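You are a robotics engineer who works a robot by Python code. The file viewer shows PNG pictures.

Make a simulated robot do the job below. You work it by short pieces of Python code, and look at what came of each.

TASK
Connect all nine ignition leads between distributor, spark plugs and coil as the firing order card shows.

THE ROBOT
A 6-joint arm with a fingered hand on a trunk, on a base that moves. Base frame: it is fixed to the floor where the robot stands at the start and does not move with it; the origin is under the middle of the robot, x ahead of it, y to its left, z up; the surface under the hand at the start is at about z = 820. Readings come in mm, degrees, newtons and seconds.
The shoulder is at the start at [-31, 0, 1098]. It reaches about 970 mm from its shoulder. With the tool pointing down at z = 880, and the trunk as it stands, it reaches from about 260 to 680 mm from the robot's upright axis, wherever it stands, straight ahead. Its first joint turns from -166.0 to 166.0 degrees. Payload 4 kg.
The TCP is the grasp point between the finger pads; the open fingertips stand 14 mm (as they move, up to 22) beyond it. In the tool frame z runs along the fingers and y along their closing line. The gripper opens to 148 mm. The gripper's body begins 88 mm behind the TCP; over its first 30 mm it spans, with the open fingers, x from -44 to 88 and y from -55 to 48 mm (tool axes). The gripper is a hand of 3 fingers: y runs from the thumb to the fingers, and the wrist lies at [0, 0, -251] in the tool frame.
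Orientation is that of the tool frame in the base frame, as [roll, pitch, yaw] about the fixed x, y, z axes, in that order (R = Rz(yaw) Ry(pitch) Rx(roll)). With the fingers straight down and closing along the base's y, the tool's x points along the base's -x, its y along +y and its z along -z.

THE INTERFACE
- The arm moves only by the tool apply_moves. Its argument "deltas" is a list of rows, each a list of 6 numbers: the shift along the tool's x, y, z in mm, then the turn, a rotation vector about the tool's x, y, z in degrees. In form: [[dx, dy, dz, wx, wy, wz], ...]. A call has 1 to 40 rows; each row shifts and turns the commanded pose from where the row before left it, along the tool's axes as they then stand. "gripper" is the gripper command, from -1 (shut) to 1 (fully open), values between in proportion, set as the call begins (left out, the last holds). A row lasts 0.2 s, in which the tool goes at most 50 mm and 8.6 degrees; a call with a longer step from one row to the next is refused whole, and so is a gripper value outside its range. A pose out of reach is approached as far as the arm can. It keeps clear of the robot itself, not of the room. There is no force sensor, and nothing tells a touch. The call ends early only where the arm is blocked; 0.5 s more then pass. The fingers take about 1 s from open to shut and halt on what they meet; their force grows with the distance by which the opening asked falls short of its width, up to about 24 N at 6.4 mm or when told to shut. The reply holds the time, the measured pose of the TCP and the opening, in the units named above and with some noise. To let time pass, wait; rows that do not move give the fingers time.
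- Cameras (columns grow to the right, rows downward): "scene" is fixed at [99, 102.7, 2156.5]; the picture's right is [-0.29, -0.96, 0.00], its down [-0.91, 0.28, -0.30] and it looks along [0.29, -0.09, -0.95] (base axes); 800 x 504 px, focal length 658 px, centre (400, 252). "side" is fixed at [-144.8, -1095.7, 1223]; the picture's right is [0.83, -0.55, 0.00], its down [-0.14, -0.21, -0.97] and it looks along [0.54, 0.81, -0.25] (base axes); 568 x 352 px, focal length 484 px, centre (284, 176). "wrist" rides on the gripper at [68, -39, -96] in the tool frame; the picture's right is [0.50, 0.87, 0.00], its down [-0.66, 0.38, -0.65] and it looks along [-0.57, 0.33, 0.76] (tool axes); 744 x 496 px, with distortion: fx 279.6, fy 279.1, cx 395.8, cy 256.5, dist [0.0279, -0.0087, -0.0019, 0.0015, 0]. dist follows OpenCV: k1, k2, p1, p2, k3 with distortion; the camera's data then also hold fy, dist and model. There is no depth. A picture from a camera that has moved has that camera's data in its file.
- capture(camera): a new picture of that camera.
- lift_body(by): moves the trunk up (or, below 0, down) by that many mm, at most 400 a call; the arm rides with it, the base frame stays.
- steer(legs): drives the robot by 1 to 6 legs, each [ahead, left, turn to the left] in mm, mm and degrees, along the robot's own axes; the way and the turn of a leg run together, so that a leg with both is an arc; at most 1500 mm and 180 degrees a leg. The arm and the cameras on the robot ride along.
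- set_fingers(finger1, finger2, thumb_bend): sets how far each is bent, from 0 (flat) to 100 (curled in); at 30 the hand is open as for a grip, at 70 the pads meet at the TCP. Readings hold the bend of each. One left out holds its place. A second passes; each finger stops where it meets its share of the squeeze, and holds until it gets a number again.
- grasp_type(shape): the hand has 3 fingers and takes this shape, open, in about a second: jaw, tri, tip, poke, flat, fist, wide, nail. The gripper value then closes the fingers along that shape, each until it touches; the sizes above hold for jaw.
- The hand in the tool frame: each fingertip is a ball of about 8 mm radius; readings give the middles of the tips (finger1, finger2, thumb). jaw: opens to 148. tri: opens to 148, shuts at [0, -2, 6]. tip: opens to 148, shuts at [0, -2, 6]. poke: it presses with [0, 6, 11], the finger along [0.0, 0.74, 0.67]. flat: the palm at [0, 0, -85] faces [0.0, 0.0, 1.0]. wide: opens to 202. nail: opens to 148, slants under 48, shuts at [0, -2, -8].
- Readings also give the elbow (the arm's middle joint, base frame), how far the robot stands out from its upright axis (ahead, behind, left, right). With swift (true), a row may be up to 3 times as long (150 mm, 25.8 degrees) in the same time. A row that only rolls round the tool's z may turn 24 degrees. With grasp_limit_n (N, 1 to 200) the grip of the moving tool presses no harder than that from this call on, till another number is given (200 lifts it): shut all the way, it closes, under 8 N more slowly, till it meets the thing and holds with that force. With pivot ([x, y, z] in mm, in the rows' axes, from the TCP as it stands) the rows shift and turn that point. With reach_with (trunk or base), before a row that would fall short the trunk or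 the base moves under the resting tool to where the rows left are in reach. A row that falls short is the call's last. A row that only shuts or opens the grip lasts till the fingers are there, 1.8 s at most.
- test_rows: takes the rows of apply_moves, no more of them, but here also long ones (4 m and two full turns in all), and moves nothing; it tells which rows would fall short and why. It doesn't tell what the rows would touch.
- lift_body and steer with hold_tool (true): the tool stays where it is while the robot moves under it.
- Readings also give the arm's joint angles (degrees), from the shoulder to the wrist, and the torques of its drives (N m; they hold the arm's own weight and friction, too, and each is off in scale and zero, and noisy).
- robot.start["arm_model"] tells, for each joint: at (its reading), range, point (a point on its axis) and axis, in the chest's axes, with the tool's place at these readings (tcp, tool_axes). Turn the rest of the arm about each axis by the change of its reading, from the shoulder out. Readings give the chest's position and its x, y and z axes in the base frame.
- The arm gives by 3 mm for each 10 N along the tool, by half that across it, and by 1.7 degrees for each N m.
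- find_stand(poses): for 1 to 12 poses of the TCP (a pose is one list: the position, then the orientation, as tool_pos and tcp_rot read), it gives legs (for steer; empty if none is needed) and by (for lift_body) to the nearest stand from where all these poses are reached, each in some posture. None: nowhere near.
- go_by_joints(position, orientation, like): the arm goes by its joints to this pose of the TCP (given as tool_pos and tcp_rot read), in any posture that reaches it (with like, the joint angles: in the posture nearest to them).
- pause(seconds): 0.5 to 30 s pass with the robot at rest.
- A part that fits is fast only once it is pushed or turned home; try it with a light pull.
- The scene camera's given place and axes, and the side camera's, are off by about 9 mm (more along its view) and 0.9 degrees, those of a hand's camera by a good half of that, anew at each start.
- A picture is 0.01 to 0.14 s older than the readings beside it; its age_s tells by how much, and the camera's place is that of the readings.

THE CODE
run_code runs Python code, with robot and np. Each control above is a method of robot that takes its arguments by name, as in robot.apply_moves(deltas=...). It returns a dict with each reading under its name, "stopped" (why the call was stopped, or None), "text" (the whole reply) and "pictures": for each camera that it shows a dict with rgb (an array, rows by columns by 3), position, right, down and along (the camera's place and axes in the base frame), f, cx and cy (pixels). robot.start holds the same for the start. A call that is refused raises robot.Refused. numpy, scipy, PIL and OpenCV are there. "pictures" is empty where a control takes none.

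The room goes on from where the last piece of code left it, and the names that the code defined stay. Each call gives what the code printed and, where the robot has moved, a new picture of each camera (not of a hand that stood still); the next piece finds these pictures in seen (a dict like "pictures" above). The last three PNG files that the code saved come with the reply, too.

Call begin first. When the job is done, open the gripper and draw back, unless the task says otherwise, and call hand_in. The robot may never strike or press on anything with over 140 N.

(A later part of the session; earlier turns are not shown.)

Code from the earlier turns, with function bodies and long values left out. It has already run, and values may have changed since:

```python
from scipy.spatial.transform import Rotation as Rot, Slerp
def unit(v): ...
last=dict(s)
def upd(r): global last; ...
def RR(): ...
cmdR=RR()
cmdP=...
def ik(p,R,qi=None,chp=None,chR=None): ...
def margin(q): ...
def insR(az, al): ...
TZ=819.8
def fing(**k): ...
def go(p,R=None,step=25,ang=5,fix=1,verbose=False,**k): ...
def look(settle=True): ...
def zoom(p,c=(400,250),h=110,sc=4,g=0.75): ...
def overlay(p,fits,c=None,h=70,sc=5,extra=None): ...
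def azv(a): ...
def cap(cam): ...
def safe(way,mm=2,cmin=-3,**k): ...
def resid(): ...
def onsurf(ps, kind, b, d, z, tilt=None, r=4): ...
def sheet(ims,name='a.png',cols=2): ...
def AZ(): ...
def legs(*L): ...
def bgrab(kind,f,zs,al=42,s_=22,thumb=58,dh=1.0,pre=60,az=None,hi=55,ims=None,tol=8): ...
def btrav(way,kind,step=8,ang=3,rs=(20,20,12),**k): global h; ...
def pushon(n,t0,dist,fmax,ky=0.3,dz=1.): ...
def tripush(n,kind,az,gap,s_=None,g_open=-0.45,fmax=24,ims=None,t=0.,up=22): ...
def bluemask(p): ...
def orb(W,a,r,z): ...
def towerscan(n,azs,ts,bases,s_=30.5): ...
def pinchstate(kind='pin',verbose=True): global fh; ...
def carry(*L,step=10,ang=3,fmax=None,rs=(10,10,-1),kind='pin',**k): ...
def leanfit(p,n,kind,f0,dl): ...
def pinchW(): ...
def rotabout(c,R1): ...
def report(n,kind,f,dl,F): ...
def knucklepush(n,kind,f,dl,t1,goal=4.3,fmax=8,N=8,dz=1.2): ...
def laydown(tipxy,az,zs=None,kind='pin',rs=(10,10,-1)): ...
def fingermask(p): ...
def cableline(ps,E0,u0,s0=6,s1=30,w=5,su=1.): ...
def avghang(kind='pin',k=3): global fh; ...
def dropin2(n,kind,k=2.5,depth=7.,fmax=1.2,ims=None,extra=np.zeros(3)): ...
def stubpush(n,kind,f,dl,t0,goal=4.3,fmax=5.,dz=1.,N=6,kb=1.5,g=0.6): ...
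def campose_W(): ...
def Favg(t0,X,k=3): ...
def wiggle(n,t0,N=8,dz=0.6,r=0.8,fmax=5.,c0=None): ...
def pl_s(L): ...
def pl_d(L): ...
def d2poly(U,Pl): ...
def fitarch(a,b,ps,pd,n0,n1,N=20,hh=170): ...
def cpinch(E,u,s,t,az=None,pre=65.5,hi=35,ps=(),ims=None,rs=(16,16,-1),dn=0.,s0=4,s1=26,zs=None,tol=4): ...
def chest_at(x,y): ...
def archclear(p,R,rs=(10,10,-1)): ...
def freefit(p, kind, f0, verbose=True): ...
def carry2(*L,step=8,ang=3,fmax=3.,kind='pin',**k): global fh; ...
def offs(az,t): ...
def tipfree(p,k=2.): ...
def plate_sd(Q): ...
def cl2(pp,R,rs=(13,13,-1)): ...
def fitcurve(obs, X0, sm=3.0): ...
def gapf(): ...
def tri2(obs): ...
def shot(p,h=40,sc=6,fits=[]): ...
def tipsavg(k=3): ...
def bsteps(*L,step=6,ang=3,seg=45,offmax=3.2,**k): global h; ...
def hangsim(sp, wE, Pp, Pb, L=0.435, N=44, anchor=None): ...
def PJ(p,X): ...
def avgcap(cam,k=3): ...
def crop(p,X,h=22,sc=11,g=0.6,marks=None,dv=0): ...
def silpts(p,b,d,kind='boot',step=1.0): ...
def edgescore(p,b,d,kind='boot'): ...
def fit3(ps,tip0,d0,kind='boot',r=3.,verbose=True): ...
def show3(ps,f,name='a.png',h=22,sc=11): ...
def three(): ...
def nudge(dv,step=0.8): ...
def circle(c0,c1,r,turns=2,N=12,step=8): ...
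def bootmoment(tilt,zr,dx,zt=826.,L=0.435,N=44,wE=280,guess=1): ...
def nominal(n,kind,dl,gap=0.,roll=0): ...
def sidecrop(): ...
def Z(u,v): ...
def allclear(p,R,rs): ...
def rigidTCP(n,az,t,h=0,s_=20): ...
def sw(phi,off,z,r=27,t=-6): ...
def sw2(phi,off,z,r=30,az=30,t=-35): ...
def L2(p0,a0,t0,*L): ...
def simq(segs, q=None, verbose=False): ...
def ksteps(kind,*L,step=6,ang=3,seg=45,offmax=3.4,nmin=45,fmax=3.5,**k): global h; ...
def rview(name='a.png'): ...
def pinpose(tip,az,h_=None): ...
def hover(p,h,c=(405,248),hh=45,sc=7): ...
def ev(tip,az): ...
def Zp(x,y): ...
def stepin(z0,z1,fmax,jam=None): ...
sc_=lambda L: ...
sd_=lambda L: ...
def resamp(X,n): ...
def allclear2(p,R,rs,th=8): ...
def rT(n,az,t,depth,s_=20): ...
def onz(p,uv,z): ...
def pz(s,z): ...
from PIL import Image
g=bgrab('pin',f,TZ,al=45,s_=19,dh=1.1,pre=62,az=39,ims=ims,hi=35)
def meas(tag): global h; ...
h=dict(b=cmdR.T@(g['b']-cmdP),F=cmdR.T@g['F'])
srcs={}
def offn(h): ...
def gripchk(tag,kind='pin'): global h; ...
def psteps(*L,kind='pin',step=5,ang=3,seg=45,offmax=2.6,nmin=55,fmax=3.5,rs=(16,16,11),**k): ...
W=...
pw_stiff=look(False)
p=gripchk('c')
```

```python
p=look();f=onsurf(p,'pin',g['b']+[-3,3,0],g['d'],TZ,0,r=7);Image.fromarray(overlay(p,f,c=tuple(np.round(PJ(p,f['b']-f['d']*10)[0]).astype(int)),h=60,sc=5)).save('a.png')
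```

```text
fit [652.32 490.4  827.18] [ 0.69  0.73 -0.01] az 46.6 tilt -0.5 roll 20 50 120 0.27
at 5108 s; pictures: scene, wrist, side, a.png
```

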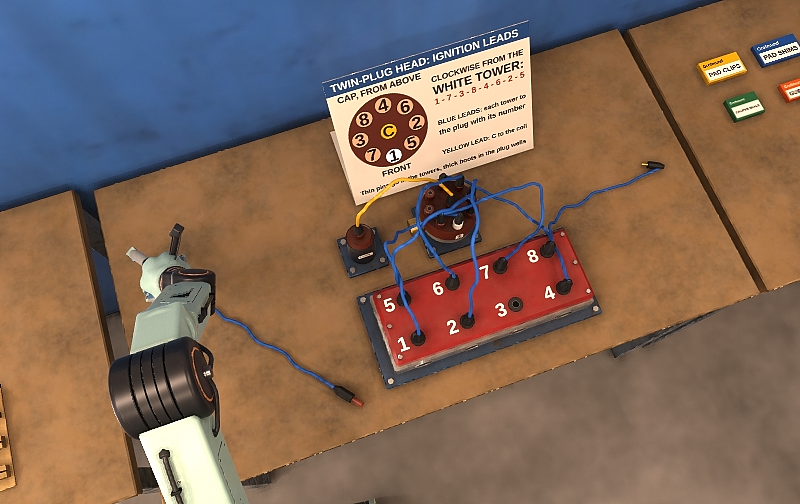

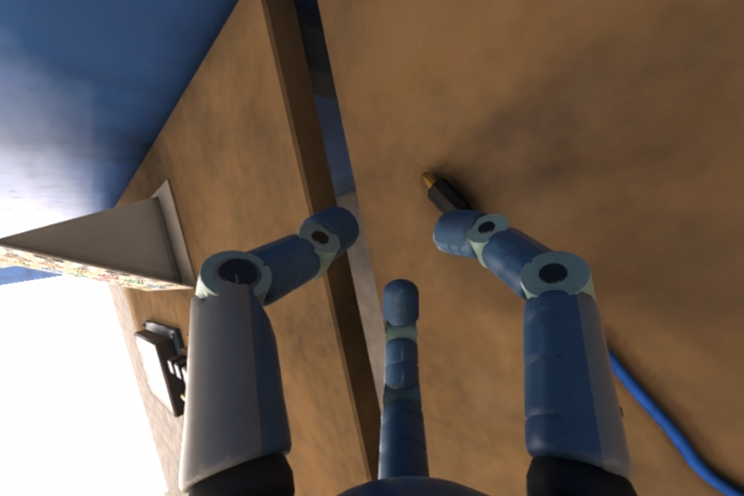

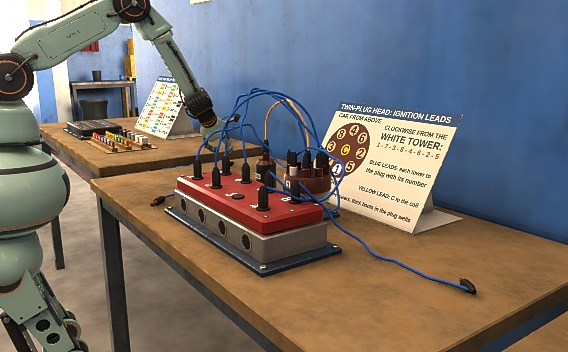

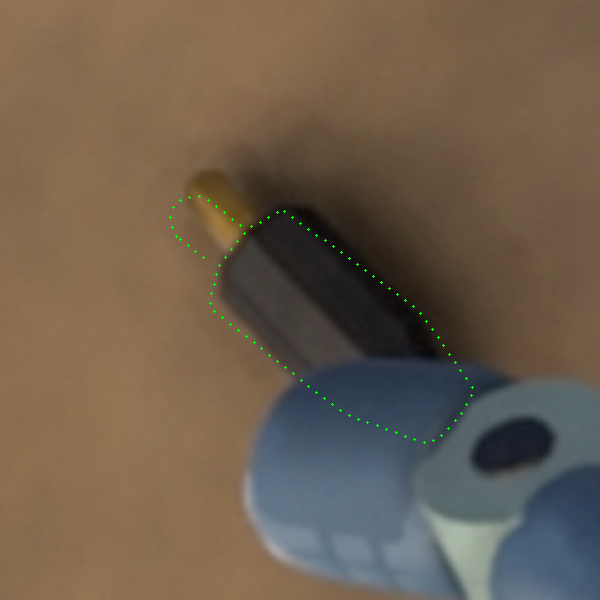

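```python
f=onsurf(p,'pin',[656,487,827.3],azv(37),TZ,0,r=3)
ims=[];g=bgrab('pin',f,TZ,al=45,s_=20,dh=1.1,pre=62,az=38,ims=ims,hi=40)
h=dict(b=cmdR.T@(g['b']-cmdP),F=cmdR.T@g['F']);p=gripchk('closed')
go(cmdP+[0,0,7],None,step=1.5,fix=0);p=gripchk('up');print(last['fingertips'])
fing(finger1=70,finger2=70,thumb_bend=66);p=gripchk('firm');upd(robot.pause(seconds=2));p=gripchk('wait')
ims.append(hover(p,h,c=(400,245),hh=70,sc=4));sheet(ims,'a.png',2)
```

```text
fit [654.09 488.53 827.13] [ 0.79  0.62 -0.01] az 38.2 tilt -0.5 roll -2 84 122 0.16
bend [62.0, 62.0, 57.0] tips [[20.0, 11.0, 6.7], [-20.4, 11.5, 5.5], [0.4, -31.9, 5.8]]
{'q': [-5.0, 59.0, 0.0, 87.0, 112.0, 25.0, 40.0], 'margin': 52.4, 'err': 0.0, 'jump': 7.1, 'clear': [(1.0, 'table', 'finger'), (188.0, 'wall', 'cam'), (250.7, 'coil', 'wrist')]}
fit [653.95 489.43 827.06] [ 0.79  0.62 -0.01] az 38.2 tilt -0.6 roll -3 93 148 0.17
down False [-1.66 -0.67  3.27] left 1.2
bend [66.0, 64.0, 57.0] tips [[11.7, 6.1, 8.8], [-15.9, 7.7, 7.7], [0.4, -31.9, 5.8]]
gap 27.7 height [10.02  9.66 39.01]
closed [640. 478. 840.] az 38 t -45 al 45.4 yaw -7.9 s 19.4 offn 1.6 n 92 gap 27.7 th -31.9
up [640. 479. 847.] az 38 t -45 al 44.9 yaw -8.7 s 19.5 offn 1.7 n 103 gap 28.4 th -31.9
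[[9.7, 5.3, 9.6], [-18.4, 9.0, 8.4], [0.4, -31.9, 5.8]]
bend [66.0, 64.0, 66.0] tips [[13.4, 7.8, 6.8], [-15.1, 5.3, 8.9], [-0.3, -15.3, 6.9]]
firm [640. 479. 847.] az 38 t -45 al 45.7 yaw 4.8 s 19.2 offn -0.3 n 85 gap 28.7 th -15.3
wait [640. 479. 847.] az 38 t -45 al 45.7 yaw 4.9 s 19.0 offn -0.6 n 76 gap 28.7 th -15.3
at 5123 s; pictures: scene, wrist, side, a.png
```

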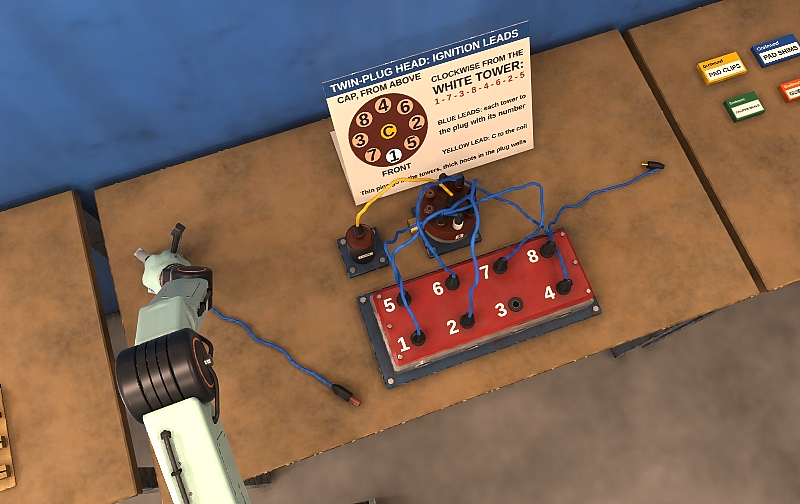

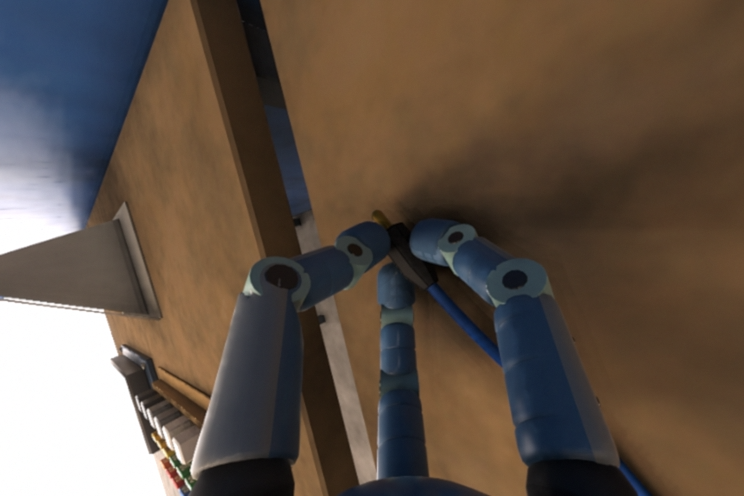

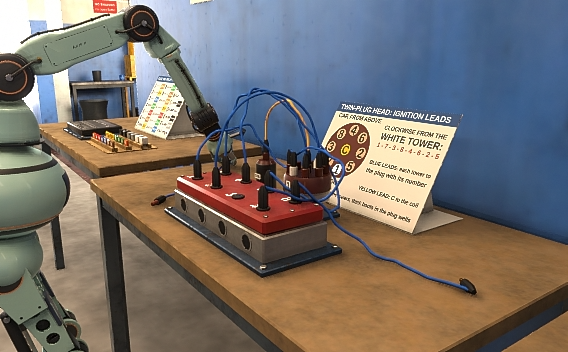

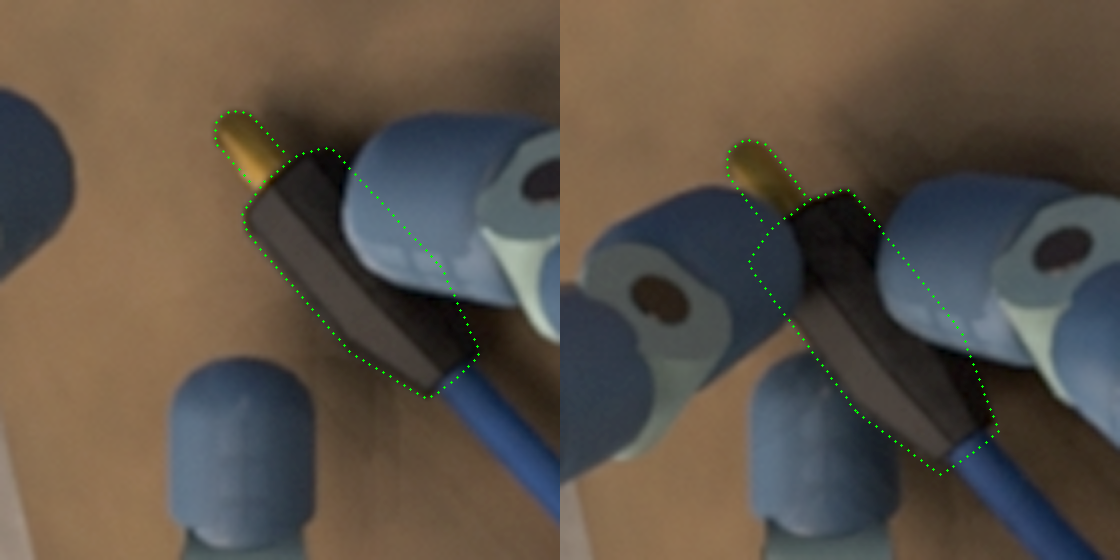

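```python
ok=psteps(((628,468,900),38,-45),((605,452,975),38,-45),seg=30,offmax=2.3,nmin=45);p=look()
sheet([zoom(p,(500,300),150,3),hover(p,h,c=(405,250),hh=75,sc=6)],'a.png',2)
```

```text
{'q': [-2.0, 40.0, 0.0, 101.0, 97.0, 25.0, 55.0], 'margin': 46.3, 'err': 0.0, 'jump': 4.1, 'clear': [(35.9, 'table', 'finger'), (194.7, 'wall', 'cam'), (260.0, 'coil', 'wrist')]}
res 0.6 [635. 475. 873.] az 38 t -45 al 48.4 yaw 5.5 s 19.7 offn 0.7 n 101 gap 27.2 th -15.3
res 0.6 [628. 467. 900.] az 38 t -45 al 50.2 yaw 5.7 s 19.7 offn 0.6 n 99 gap 27.2 th -15.3
res 0.7 [620. 462. 925.] az 38 t -45 al 50.1 yaw 4.8 s 19.5 offn 0.9 n 103 gap 27.2 th -15.3
res 0.6 [614. 458. 950.] az 38 t -45 al 51.6 yaw 5.0 s 19.6 offn 0.6 n 100 gap 27.2 th -15.3
res 0.7 [605. 452. 975.] az 38 t -45 al 55.9 yaw 6.0 s 19.8 offn 1.2 n 98 gap 28.8 th -15.3
at 5135 s; pictures: scene, wrist, side, a.png
```

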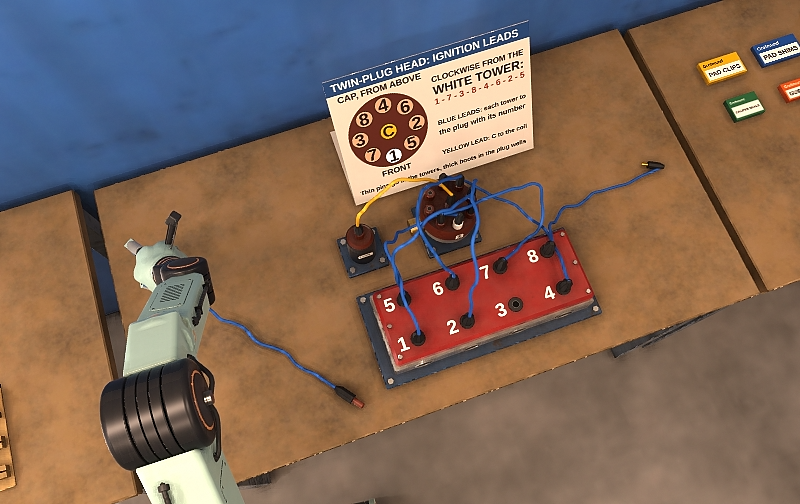

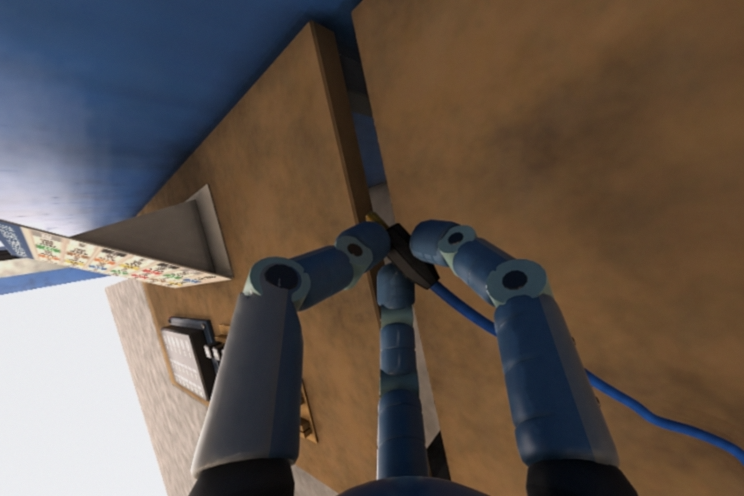

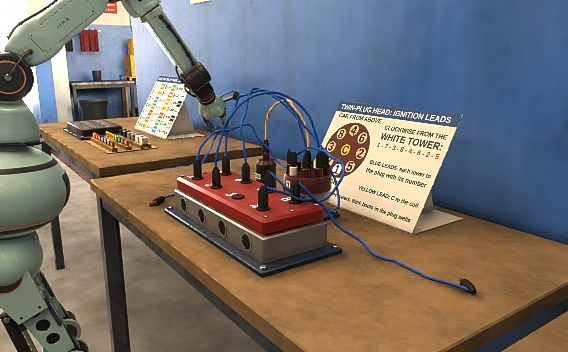

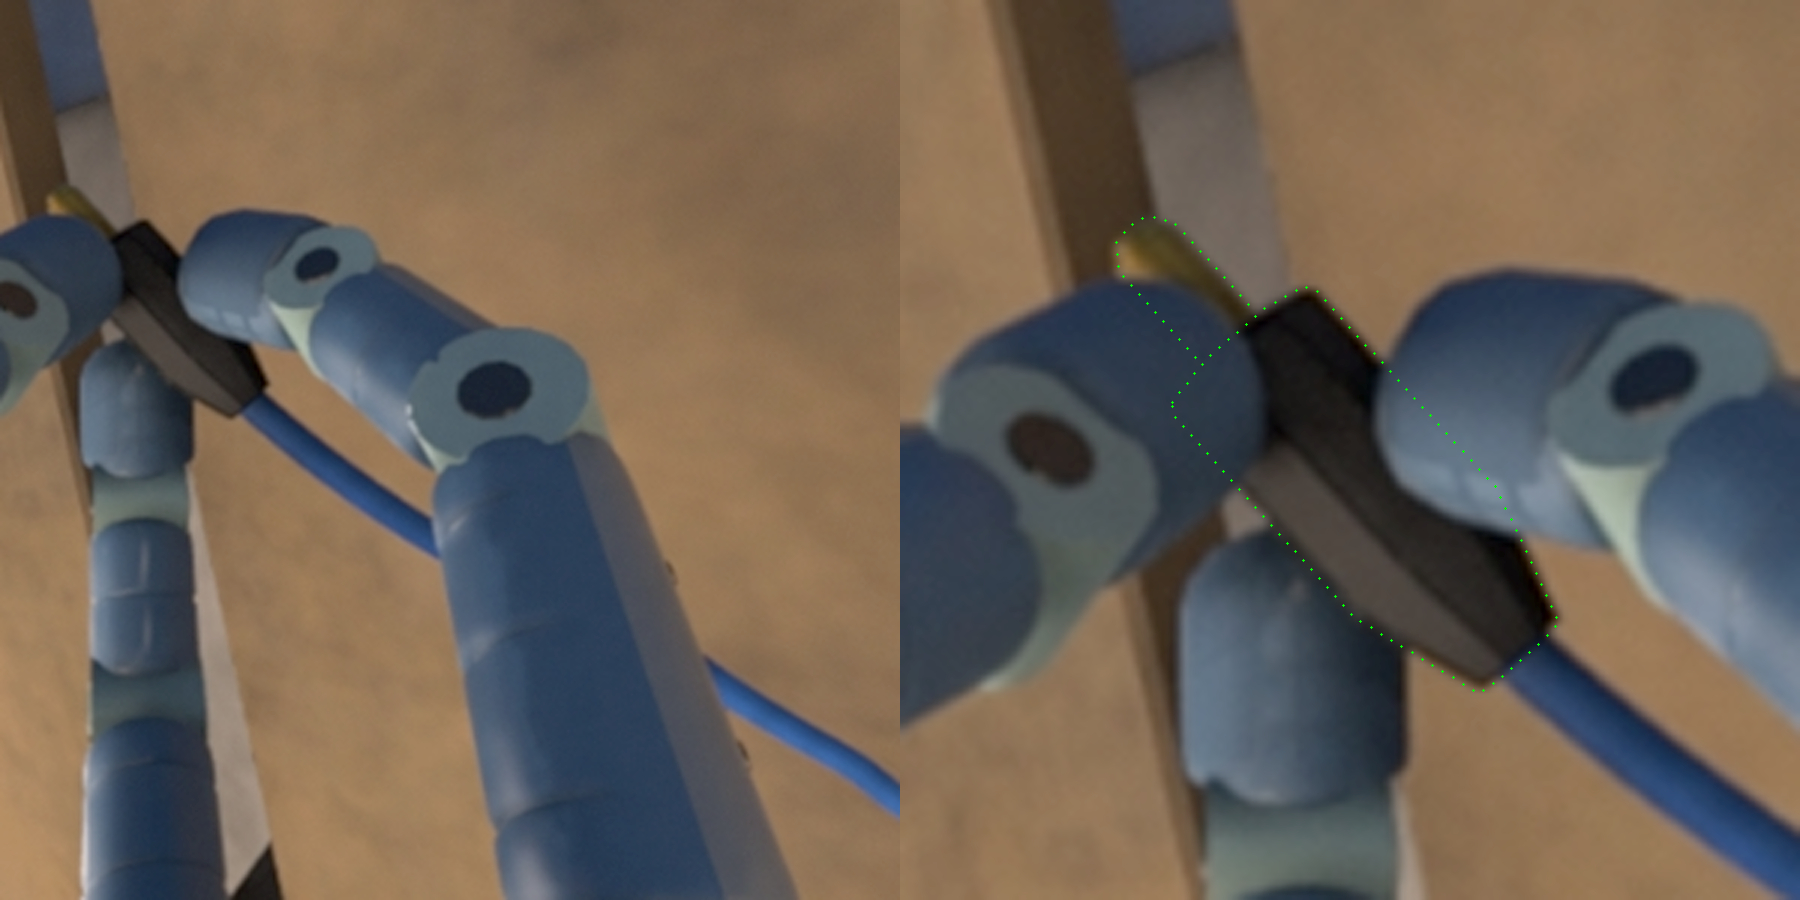

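```python
go((622,465,900),None,step=6,fix=0);gripchk('a');go((632,473,852),None,step=5,fix=0);gripchk('b');go((634,474,843),None,step=2,fix=0)
fing(finger1=60,finger2=60,thumb_bend=58);go(cmdP+[0,0,70],None,step=8,fix=0)
print([j['range'] for j in robot.start['arm_model']['joints']] if 'joints' in robot.start['arm_model'] else robot.start['arm_model'])
for az in (-45,-60,-75,-90):
    pp=np.array([324,-197,0])+azv(az)*415+[0,0,838];R=insR(az,-45);row=[]
    for b in ((-12,50),(-12,-100),(-12,-250),(-60,-400)):
        c,cR_=chest_at(*b);q,e=ik(pp,R,np.array([30,55,0,90,70,-30,120.]),c,cR_);row.append((round(margin(q)),round(e),q.round(0).astype(int).tolist()))
    print(az,pp.round(),row)
```

```text
a [621. 466. 899.] az 38 t -45 al 54.8 yaw 4.6 s 19.9 offn 1.4 n 103 gap 28.8 th -15.3
b [631. 471. 853.] az 38 t -45 al 53.3 yaw 4.5 s 19.5 offn 1.4 n 95 gap 28.8 th -15.3
bend [60.0, 60.0, 57.0] tips [[23.7, 12.4, 6.1], [-23.5, 12.7, 6.6], [0.4, -31.8, 6.6]]
{'at': [-2.34, -8.13, 0.0, 111.97, -0.39, 67.29, -87.54], 'range': [[-164.0, 164.0], [-84.0, 118.0], [0.0, 0.0], [2.0, 147.0], [-164.0, 164.0], [-115.0, 115.0], [-172.0, 172.0]], 'point': [[30.0, 0.0, -167.5], [30.0, 0.0, 0.0], [14.1, -0.6, 111.2], [14.7, -0.6, 376.0], [131.1, 4.1, 386.5], [359.1, 13.4, 330.3], [369.9, 13.4, 261.1]], 'axis': [[0.0, 0.0, -1.0], [-0.0408, 0.9992, 0.0], [0.0, 0.0, 0.0], [-0.0408, 0.9992, 0.0], [0.9702, 0.0396, -0.2392], [-0.0424, 0.9991, -0.0066], [0.1543, 0.0, -0.988]], 'slides': [False, False, False, False, False, False, False], 'tcp': [397.8, 13.4, 82.6], 'tool_axes': [[-0.988, 0.0, -0.1543], [0.0, 1.0, 0.0], [0.1543, 0.0, -0.988]]}
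-45 [ 617. -490.  838.] [(21, 0, [37, 74, 0, 55, 143, -5, 43]), (23, 0, [26, 62, 0, 82, 47, -16, 149]), (20, 0, [11, 57, 0, 95, 56, -27, 152]), (37, 0, [-5, 60, 0, 86, 84, -32, 135])]
-60 [ 532. -556.  838.] [(46, 0, [43, 72, 0, 59, 104, -10, 90]), (24, 0, [31, 60, 0, 88, 55, -21, 148]), (14, 0, [17, 55, 0, 103, 60, -32, 158]), (24, 0, [-1, 56, 0, 98, 84, -38, 148])]
-75 [ 431. -598.  838.] [(49, 0, [48, 69, 0, 67, 90, -16, 111]), (19, 0, [37, 58, 0, 96, 60, -27, 153]), (6, 0, [22, 52, 0, 112, 63, -37, 166]), (11, 0, [2, 52, 0, 110, 86, -42, 161])]
-90 [ 324. -612.  838.] [(46, 0, [53, 65, 0, 77, 84, -22, 126]), (12, 0, [42, 55, 0, 104, 63, -33, 160]), (-4, 0, [26, 50, 0, 122, 66, -42, 176]), (-1, 0, [4, 50, 0, 121, 90, -45, 173])]
at 5149 s; pictures: scene, wrist, side
```

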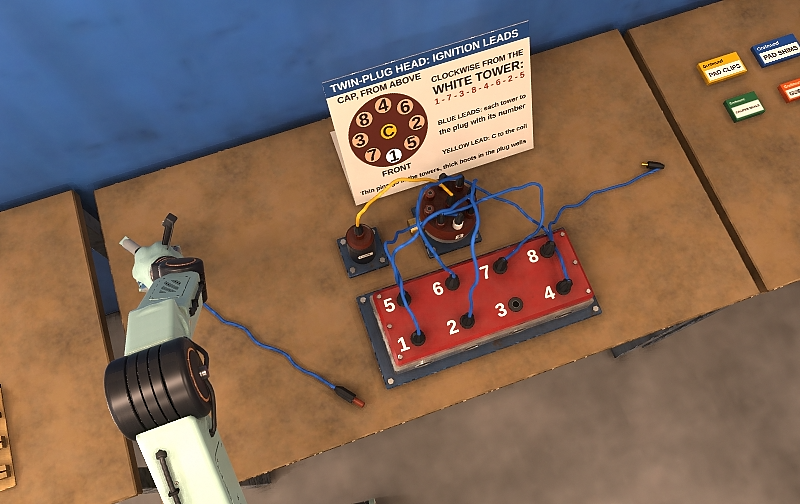

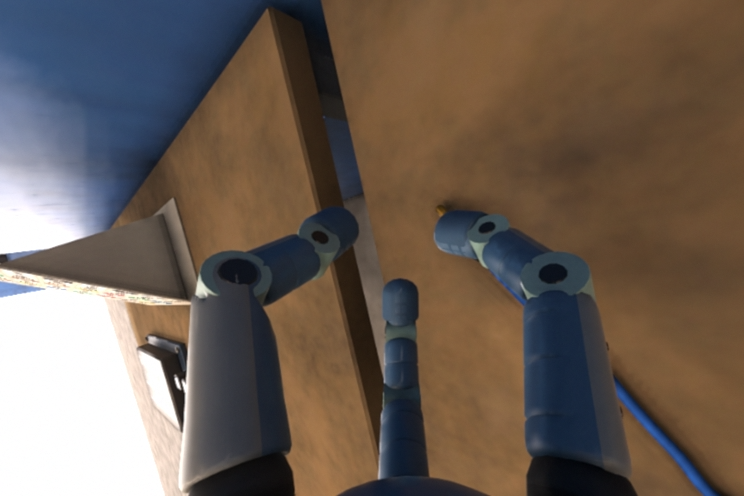

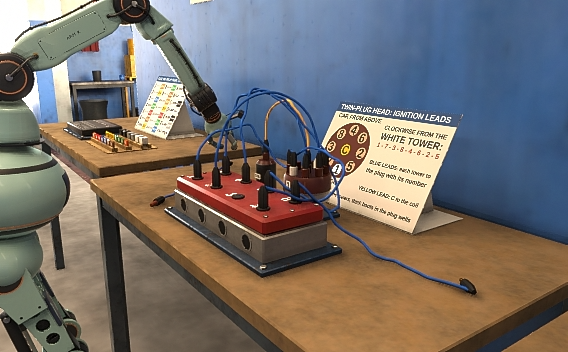

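```python
ps=cap('scene');a_=onz(ps,(364,405.5),TZ+9);b_=onz(ps,(334,387),TZ+9);d_=unit(a_-b_);azb=np.degrees(np.arctan2(d_[1],d_[0]))%360;print(a_,b_,azb)
gp=b_+d_*21
way=legs(((520,400,1000),60,-30),((350,280,1000),180,-25),(tuple(gp+[0,0,50]),azb,-46));print(safe(way))
for w in way: go(*w,step=18,ang=6,fix=0)
go(cmdP,None,fix=1);p=look()
f=onsurf(p,'boot',b_+d_*44,d_,TZ,0,r=5);sheet([overlay(p,f,c=tuple(np.round(PJ(p,f['b']-f['d']*10)[0]).astype(int)),h=60,sc=5)],'a.png',1)
```

```text
[235. 137. 829.] [287. 184. 829.] 222.10873040377942
{'q': [4.0, 48.0, 0.0, 110.0, -38.0, 59.0, -16.0], 'margin': 36.6, 'err': 0.0, 'jump': 8.7, 'clear': [(38.4, 'table', 'finger'), (70.5, 'head', 'finger'), (147.1, 'plug w1', 'finger')]}
fit [251.88 152.27 828.89] [-0.74 -0.67  0.01] az -138.1 tilt 0.3 roll -0 129 177 0.16
at 5162 s; pictures: scene, wrist, side, a.png
```

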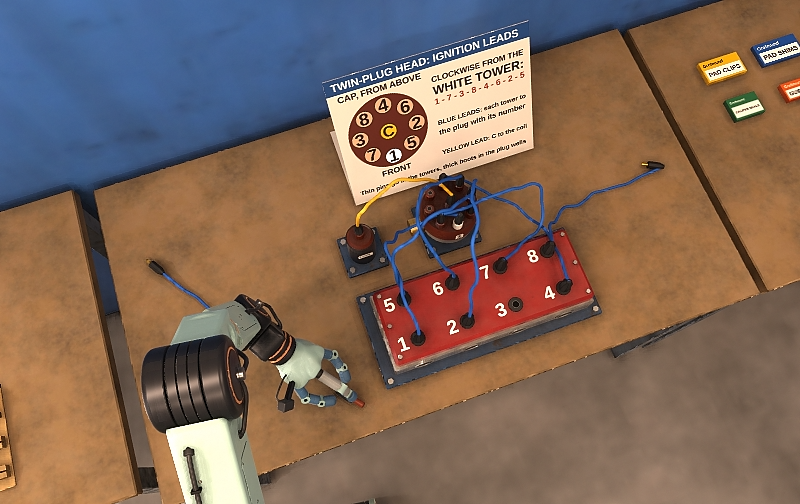

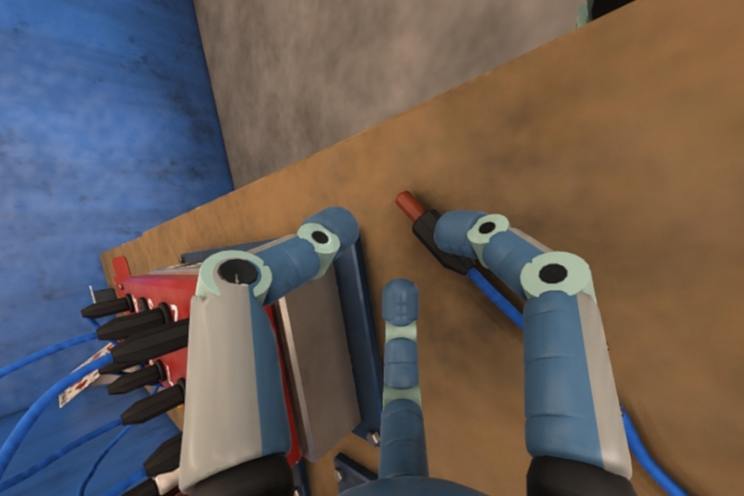

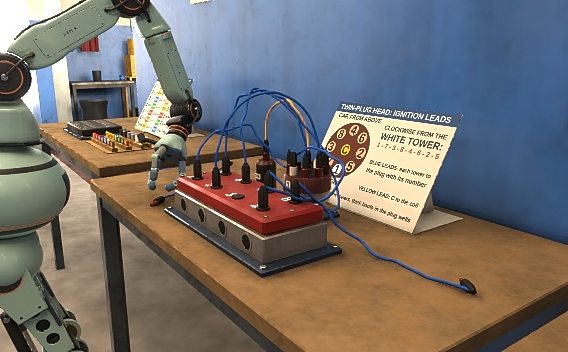

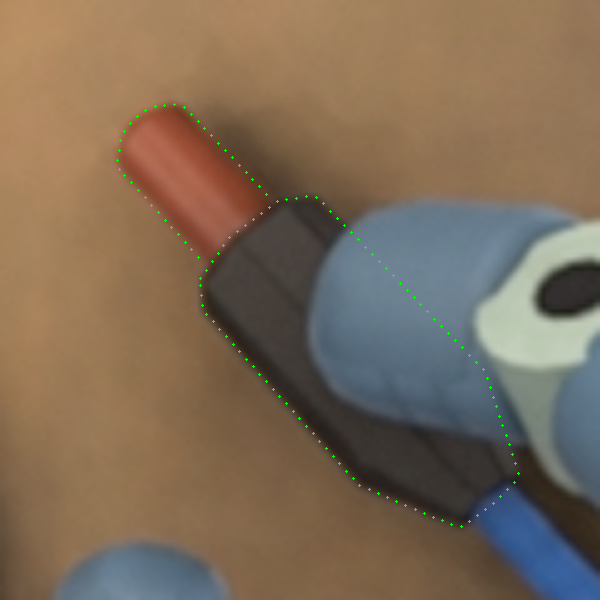

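```python
ims=[];g=bgrab('boot',f,TZ,al=44,s_=24,dh=0.7,az=222,ims=ims,hi=40)
h=dict(b=cmdR.T@(g['b']-cmdP),F=cmdR.T@g['F']);p=gripchk('closed','boot')
go(cmdP+[0,0,12],None,step=2,fix=0);fing(finger1=70,finger2=70,thumb_bend=66.5);p=gripchk('firm','boot')
ok=psteps(((285,185,900),222,-46),((305,200,975),222,-46),kind='boot',seg=40,offmax=2.3,rs=(17,17,13));p=look()
sheet([zoom(p,(500,300),150,3),hover(p,h,c=(405,250),hh=75,sc=6)],'a.png',2)
```

```text
bend [60.0, 60.0, 57.0] tips [[22.8, 13.8, 5.5], [-23.1, 12.3, 5.9], [0.4, -31.8, 6.6]]
{'q': [4.0, 52.0, 0.0, 109.0, -39.0, 56.0, -13.0], 'margin': 35.8, 'err': 0.0, 'jump': 3.3, 'clear': [(2.6, 'table', 'finger'), (58.4, 'head', 'finger'), (143.2, 'plug w1', 'finger')]}
fit [252.4  151.87 828.87] [-0.75 -0.66  0.01] az -138.4 tilt 0.5 roll 5 155 197 0.15
down True [ 0.09 -0.01  2.44] left 0.0
bend [64.0, 63.0, 57.0] tips [[14.8, 9.0, 8.1], [-17.2, 9.9, 7.5], [0.4, -31.8, 6.6]]
gap 32.0 height [ 8.93  8.7  39.32]
closed [268. 166. 841.] az 222 t -46 al 44.3 yaw -3.1 s 24.0 offn -0.1 n 163 gap 32.0 th -31.8
bend [65.0, 63.0, 66.0] tips [[13.7, 5.6, 8.7], [-16.9, 7.0, 9.5], [0.3, -15.6, 6.8]]
firm [269. 166. 853.] az 221 t -46 al 46.0 yaw -2.1 s 23.0 offn 0.1 n 110 gap 30.6 th -15.6
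{'q': [0.0, 37.0, 0.0, 107.0, -31.0, 72.0, -23.0], 'margin': 37.8, 'err': 0.0, 'jump': 3.2, 'clear': [(38.1, 'table', 'finger'), (77.9, 'head', 'finger'), (153.9, 'plug w1', 'finger')]}
res 0.4 [277. 176. 876.] az 221 t -46 al 44.9 yaw -1.2 s 23.7 offn -0.7 n 139 gap 30.6 th -15.3
res 0.6 [284. 186. 900.] az 222 t -46 al 45.5 yaw -1.0 s 23.8 offn -0.7 n 141 gap 30.6 th -15.3
res 0.4 [296. 191. 938.] az 222 t -46 al 45.8 yaw -0.8 s 23.7 offn -0.6 n 146 gap 30.6 th -15.3
res 0.7 [304. 201. 975.] az 222 t -46 al 45.3 yaw -1.4 s 23.7 offn -0.6 n 128 gap 30.6 th -15.3
at 5183 s; pictures: scene, wrist, side, a.png
```

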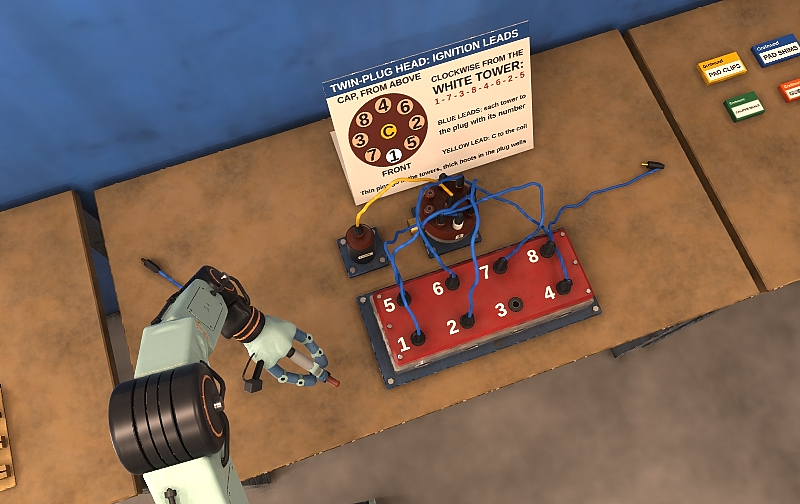

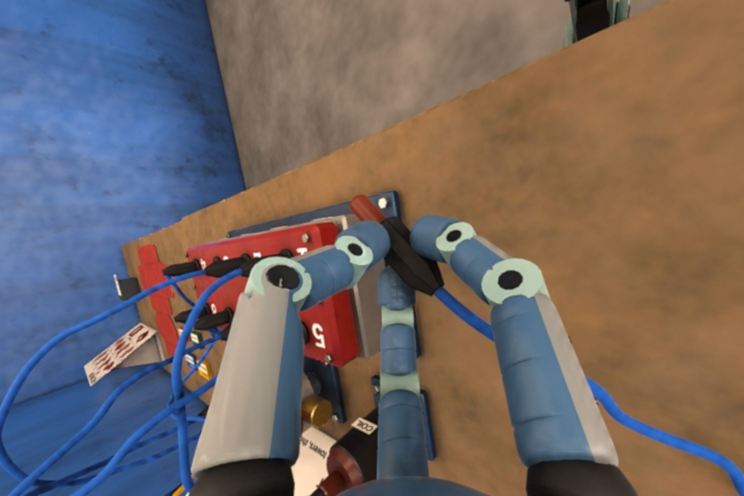

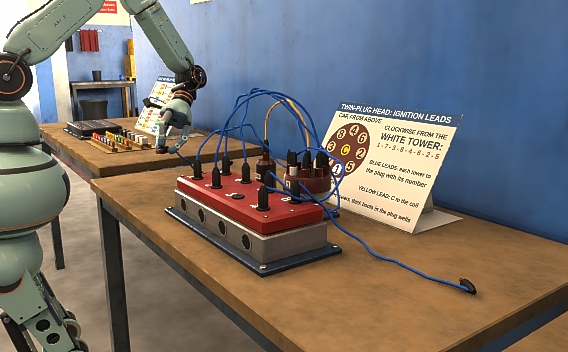

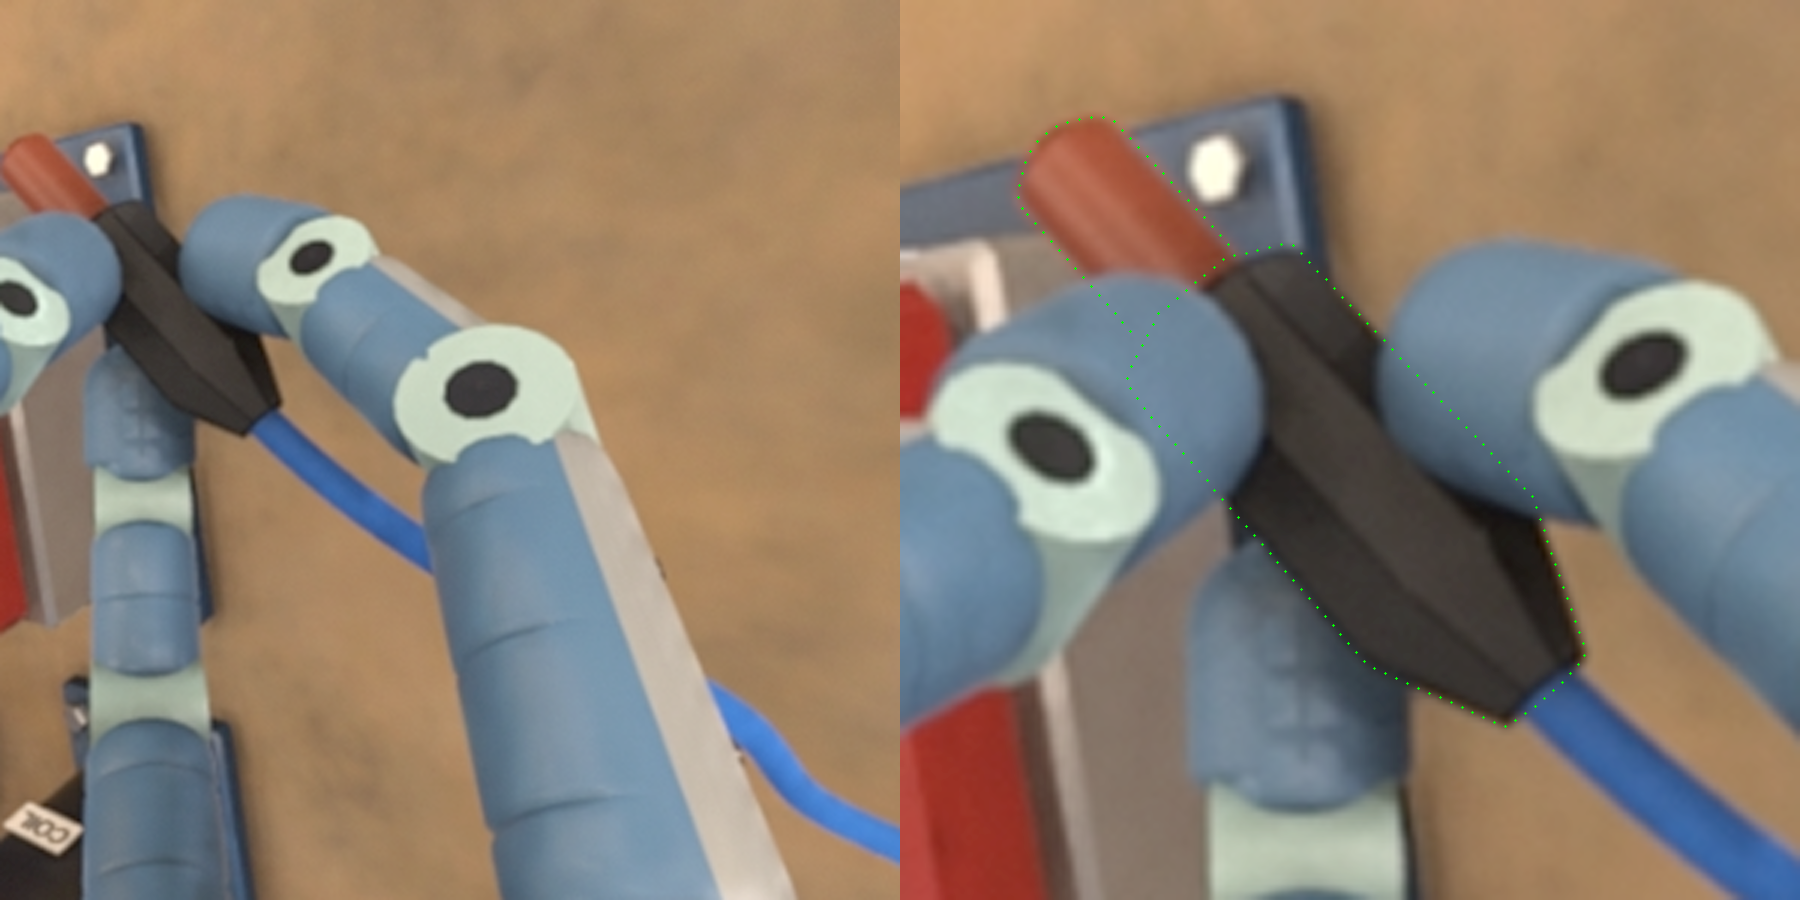

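```python
W=[((330,260,1070),222,-50),((320,310,1160),215,-50),((310,330,1170),180,-48),((310,330,1180),140,-52),((310,320,1200),100,-58),((300,310,1270),88,-62),((260,300,1330),88,-62)]
for k in range(1,len(W)+1): print(W[k-1],simq([((-47,334),W[:k])]))
for b in ((-80,334),(-80,250),(-110,300),(-80,150)): print(b,simq([((-47,334),W[:5]),(b,W[5:])]))
```

```text
((330, 260, 1070), 222, -50) [(25, 6, [-7.0, 33.0, 0.0, 98.0, -27.0, 90.0, -25.0])]
((320, 310, 1160), 215, -50) [(10, 6, [-11.0, 27.0, 0.0, 91.0, -20.0, 105.0, -22.0])]
((310, 330, 1170), 180, -48) [(5, 6, [-1.0, 27.0, 0.0, 87.0, -0.0, 110.0, -0.0])]
((310, 330, 1180), 140, -52) [(4, 6, [13.0, 25.0, 0.0, 92.0, 21.0, 108.0, 22.0])]
((310, 320, 1200), 100, -58) [(4, 6, [29.0, 15.0, 0.0, 108.0, 42.0, 98.0, 37.0])]
((300, 310, 1270), 88, -62) [(4, 6, [35.0, 7.0, 0.0, 110.0, 50.0, 102.0, 46.0])]
((260, 300, 1330), 88, -62) [(4, 6, [40.0, 1.0, 0.0, 108.0, 49.0, 111.0, 49.0])]
(-80, 334) [(4, 6, [29.0, 15.0, 0.0, 108.0, 42.0, 98.0, 37.0]), (5, 4, [37.0, 4.0, 0.0, 103.0, 51.0, 110.0, 52.0])]
(-80, 250) [(4, 6, [29.0, 15.0, 0.0, 108.0, 42.0, 98.0, 37.0]), (14, 5, [27.0, -3.0, 0.0, 111.0, 55.0, 101.0, 58.0])]
(-110, 300) [(4, 6, [29.0, 15.0, 0.0, 108.0, 42.0, 98.0, 37.0]), (10, 4, [31.0, 5.0, 0.0, 102.0, 54.0, 105.0, 56.0])]
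(-80, 150) [(4, 6, [29.0, 15.0, 0.0, 108.0, 42.0, 98.0, 37.0]), (19, 6, [11.0, -8.0, 0.0, 116.0, 61.0, 89.0, 65.0])]
at 5183 s; pictures: none, as the robot has not moved
```

```python
W=[((320,260,1070),222,-50),((295,300,1150),215,-48),((275,320,1160),182,-47),((285,320,1190),145,-50),((300,310,1240),115,-55),((300,290,1290),92,-60)]
print(simq([((-47,334),W)]),simq([((-60,260),W)]))
ok=psteps(*W[:3],kind='boot',seg=50,offmax=1.6,rs=(17,17,13));print(ok,last['joint angles'])
```

```text
[(6, 6, [36.0, 9.0, 0.0, 103.0, 46.0, 107.0, 47.0])] [(8, 6, [26.0, 4.0, 0.0, 108.0, 51.0, 100.0, 52.0])]
{'q': [-1.0, 22.0, 0.0, 97.0, -2.0, 104.0, -2.0], 'margin': 10.8, 'err': 0.0, 'jump': 4.9, 'clear': [(147.5, 'head', 'finger'), (156.0, 'table', 'finger'), (184.1, 'plug w1', 'finger')]}
res 0.5 [ 308.  221. 1006.] az 222 t -47 al 45.7 yaw -1.2 s 23.7 offn -0.6 n 141 gap 30.6 th -15.3
res 0.8 [ 316.  240. 1039.] az 222 t -48 al 46.7 yaw -1.1 s 23.7 offn -0.6 n 132 gap 30.6 th -15.3
res 0.6 [ 320.  261. 1069.] az 222 t -50 al 47.6 yaw -0.6 s 23.4 offn -0.6 n 128 gap 30.6 th -15.3
res 0.7 [ 308.  280. 1111.] az 219 t -49 al 47.7 yaw -0.2 s 23.6 offn -0.5 n 140 gap 30.6 th -15.3
res 0.8 [ 295.  300. 1151.] az 215 t -48 al 48.9 yaw 0.1 s 23.5 offn -0.3 n 145 gap 30.6 th -15.3
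res 0.6 [ 290.  306. 1153.] az 207 t -48 al 49.7 yaw 0.4 s 23.9 offn -1.0 n 138 gap 31.1 th -15.3
res 0.3 [ 285.  310. 1155.] az 198 t -47 al 49.8 yaw 0.2 s 23.9 offn -1.0 n 137 gap 31.1 th -15.3
res 0.1 [ 280.  315. 1158.] az 190 t -47 al 50.0 yaw 0.1 s 23.7 offn -0.9 n 132 gap 31.1 th -15.3
res 0.2 [ 276.  320. 1160.] az 182 t -47 al 50.8 yaw 0.0 s 23.9 offn -0.8 n 137 gap 31.1 th -15.3
True [-0.4, 22.5, 0.0, 96.4, -2.0, 104.2, -2.2]
at 5211 s; pictures: scene, wrist, side
```

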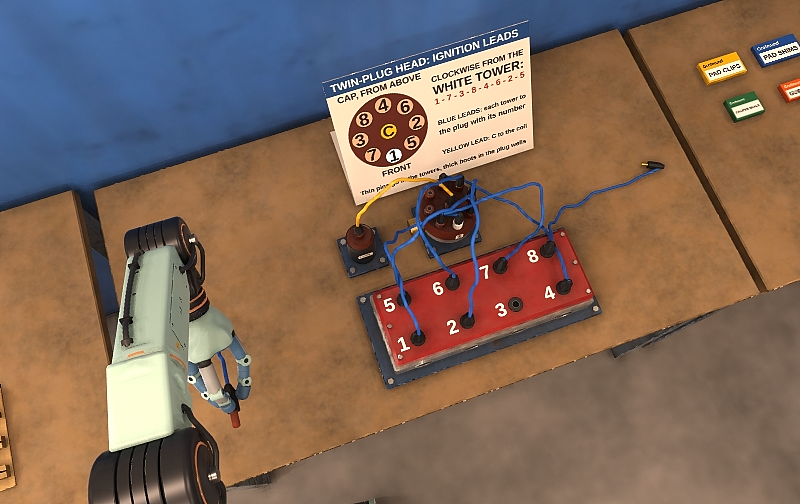

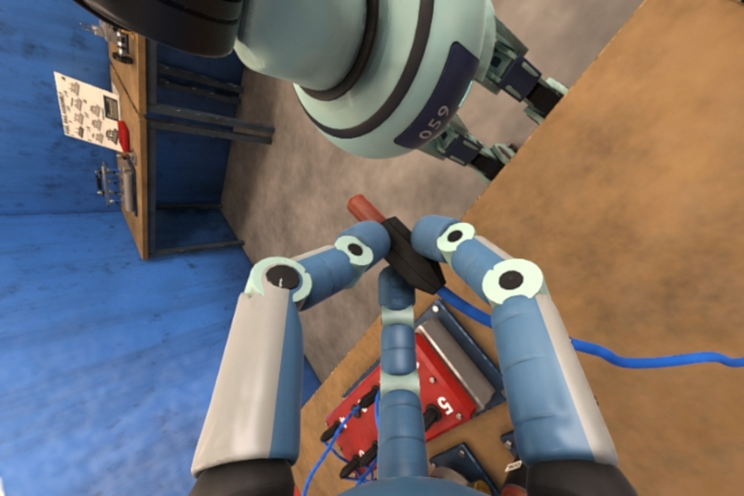

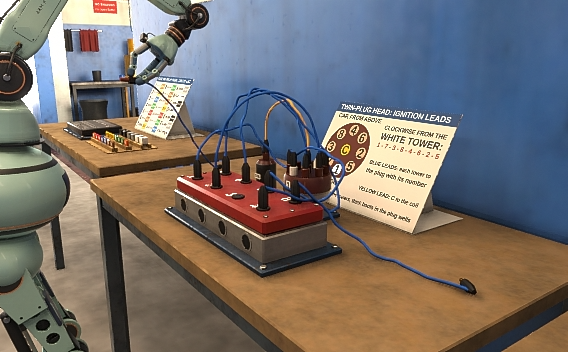

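```python
W=[((285,335,1195),150,-47),((300,350,1250),122,-50),((300,355,1300),95,-55)]
print(simq([((-47,334),W[:1])]),simq([((-47,334),W[:2])]),simq([((-47,334),W)]))
ok=psteps(*W[:2],kind='boot',seg=50,offmax=1.6,rs=(17,17,13));print(ok,last['joint angles'])
```

```text
[(8, 10, [9.0, 19.0, 0.0, 95.0, 15.0, 107.0, 17.0])] [(7, 10, [17.0, 13.0, 0.0, 97.0, 32.0, 107.0, 37.0])] [(7, 10, [26.0, 2.0, 0.0, 105.0, 46.0, 102.0, 53.0])]
{'q': [17.0, 13.0, 0.0, 97.0, 32.0, 107.0, 37.0], 'margin': 7.4, 'err': 0.0, 'jump': 5.1, 'clear': [(324.5, 'plug w1', 'finger'), (325.7, 'head', 'finger'), (330.0, 'plug w5', 'finger')]}
res 0.8 [ 280.  327. 1177.] az 166 t -47 al 51.8 yaw -0.2 s 23.9 offn -0.5 n 137 gap 31.1 th -15.3
res 0.5 [ 282.  330. 1187.] az 158 t -47 al 49.5 yaw -2.6 s 23.9 offn -0.2 n 124 gap 31.1 th -15.3
res 0.2 [ 285.  335. 1195.] az 150 t -47 al 51.9 yaw -1.9 s 23.9 offn -0.0 n 118 gap 31.1 th -15.3
res 0.9 [ 293.  342. 1222.] az 136 t -49 al 52.9 yaw -1.9 s 23.9 offn 0.5 n 124 gap 31.1 th -15.3
res 0.5 [ 300.  351. 1251.] az 122 t -50 al 54.2 yaw -2.4 s 23.3 offn 0.7 n 122 gap 31.1 th -15.3
True [17.3, 12.9, 0.0, 96.8, 31.9, 106.8, 37.2]
at 5229 s; pictures: scene, wrist, side
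```

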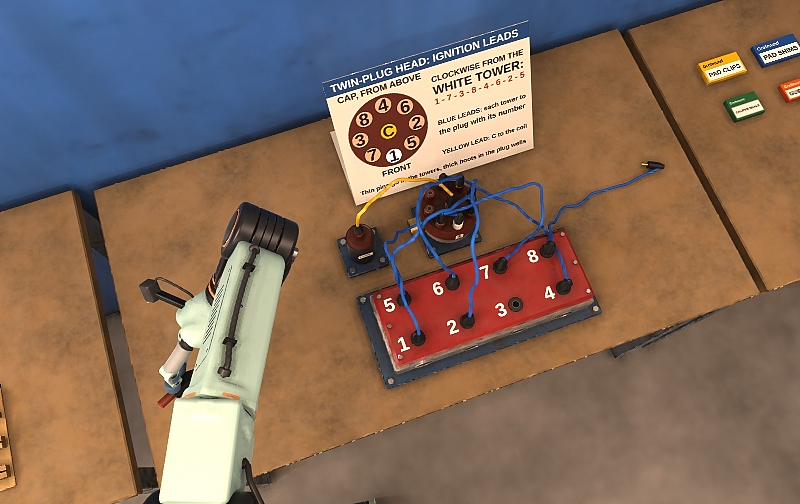

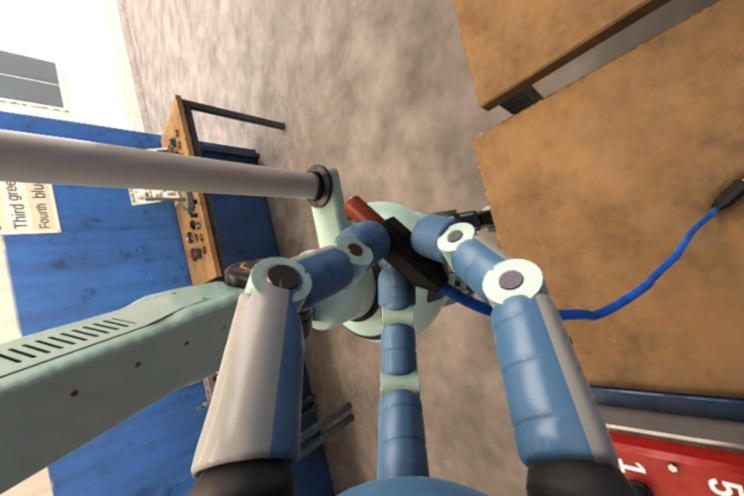

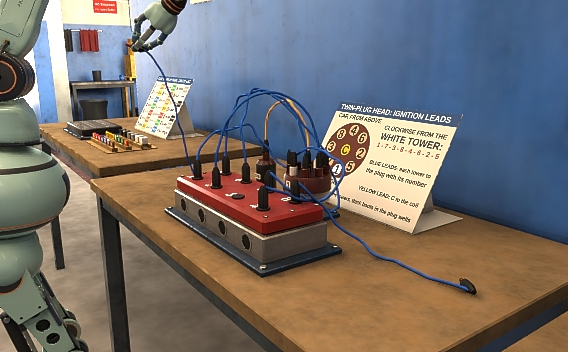

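```python
W=[((310,350,1280),98,-60),((320,345,1330),75,-72)]
print(simq([((-47,334),W[:1])]),simq([((-47,334),W)]))
ok=psteps(*W,kind='boot',seg=50,offmax=2.0,rs=(17,17,13));print(ok,last['joint angles']);upd(robot.pause(seconds=1.5));gripchk('w','boot');
```

```text
[(8, 5, [26.0, 8.0, 0.0, 105.0, 48.0, 104.0, 48.0])] [(8, 6, [35.0, -0.0, 0.0, 115.0, 66.0, 100.0, 55.0])]
{'q': [35.0, -0.0, 0.0, 115.0, 66.0, 100.0, 55.0], 'margin': 8.6, 'err': 0.0, 'jump': 4.5, 'clear': [(381.5, 'plug w1', 'wrist'), (387.8, 'plug w5', 'wrist'), (394.1, 'plug K', 'finger')]}
res 0.5 [ 306.  349. 1265.] az 110 t -55 al 56.6 yaw -1.5 s 23.4 offn 1.1 n 114 gap 31.1 th -15.3
res 0.5 [ 309.  350. 1279.] az 98 t -60 al 54.5 yaw -2.9 s 24.0 offn 1.0 n 128 gap 31.1 th -15.3
res 0.3 [ 314.  348. 1303.] az 86 t -66 al 55.0 yaw -2.4 s 23.9 offn 1.1 n 121 gap 31.1 th -15.3
res 0.9 [ 319.  344. 1331.] az 75 t -72 al 55.8 yaw -1.8 s 24.0 offn 1.2 n 116 gap 31.1 th -15.3
True [35.4, -0.3, 0.0, 115.2, 65.4, 100.5, 55.4]
w [ 319.  344. 1331.] az 75 t -72 al 56.7 yaw -1.3 s 23.6 offn 1.2 n 119 gap 31.1 th -15.3
at 5250 s; pictures: scene, wrist, side
```

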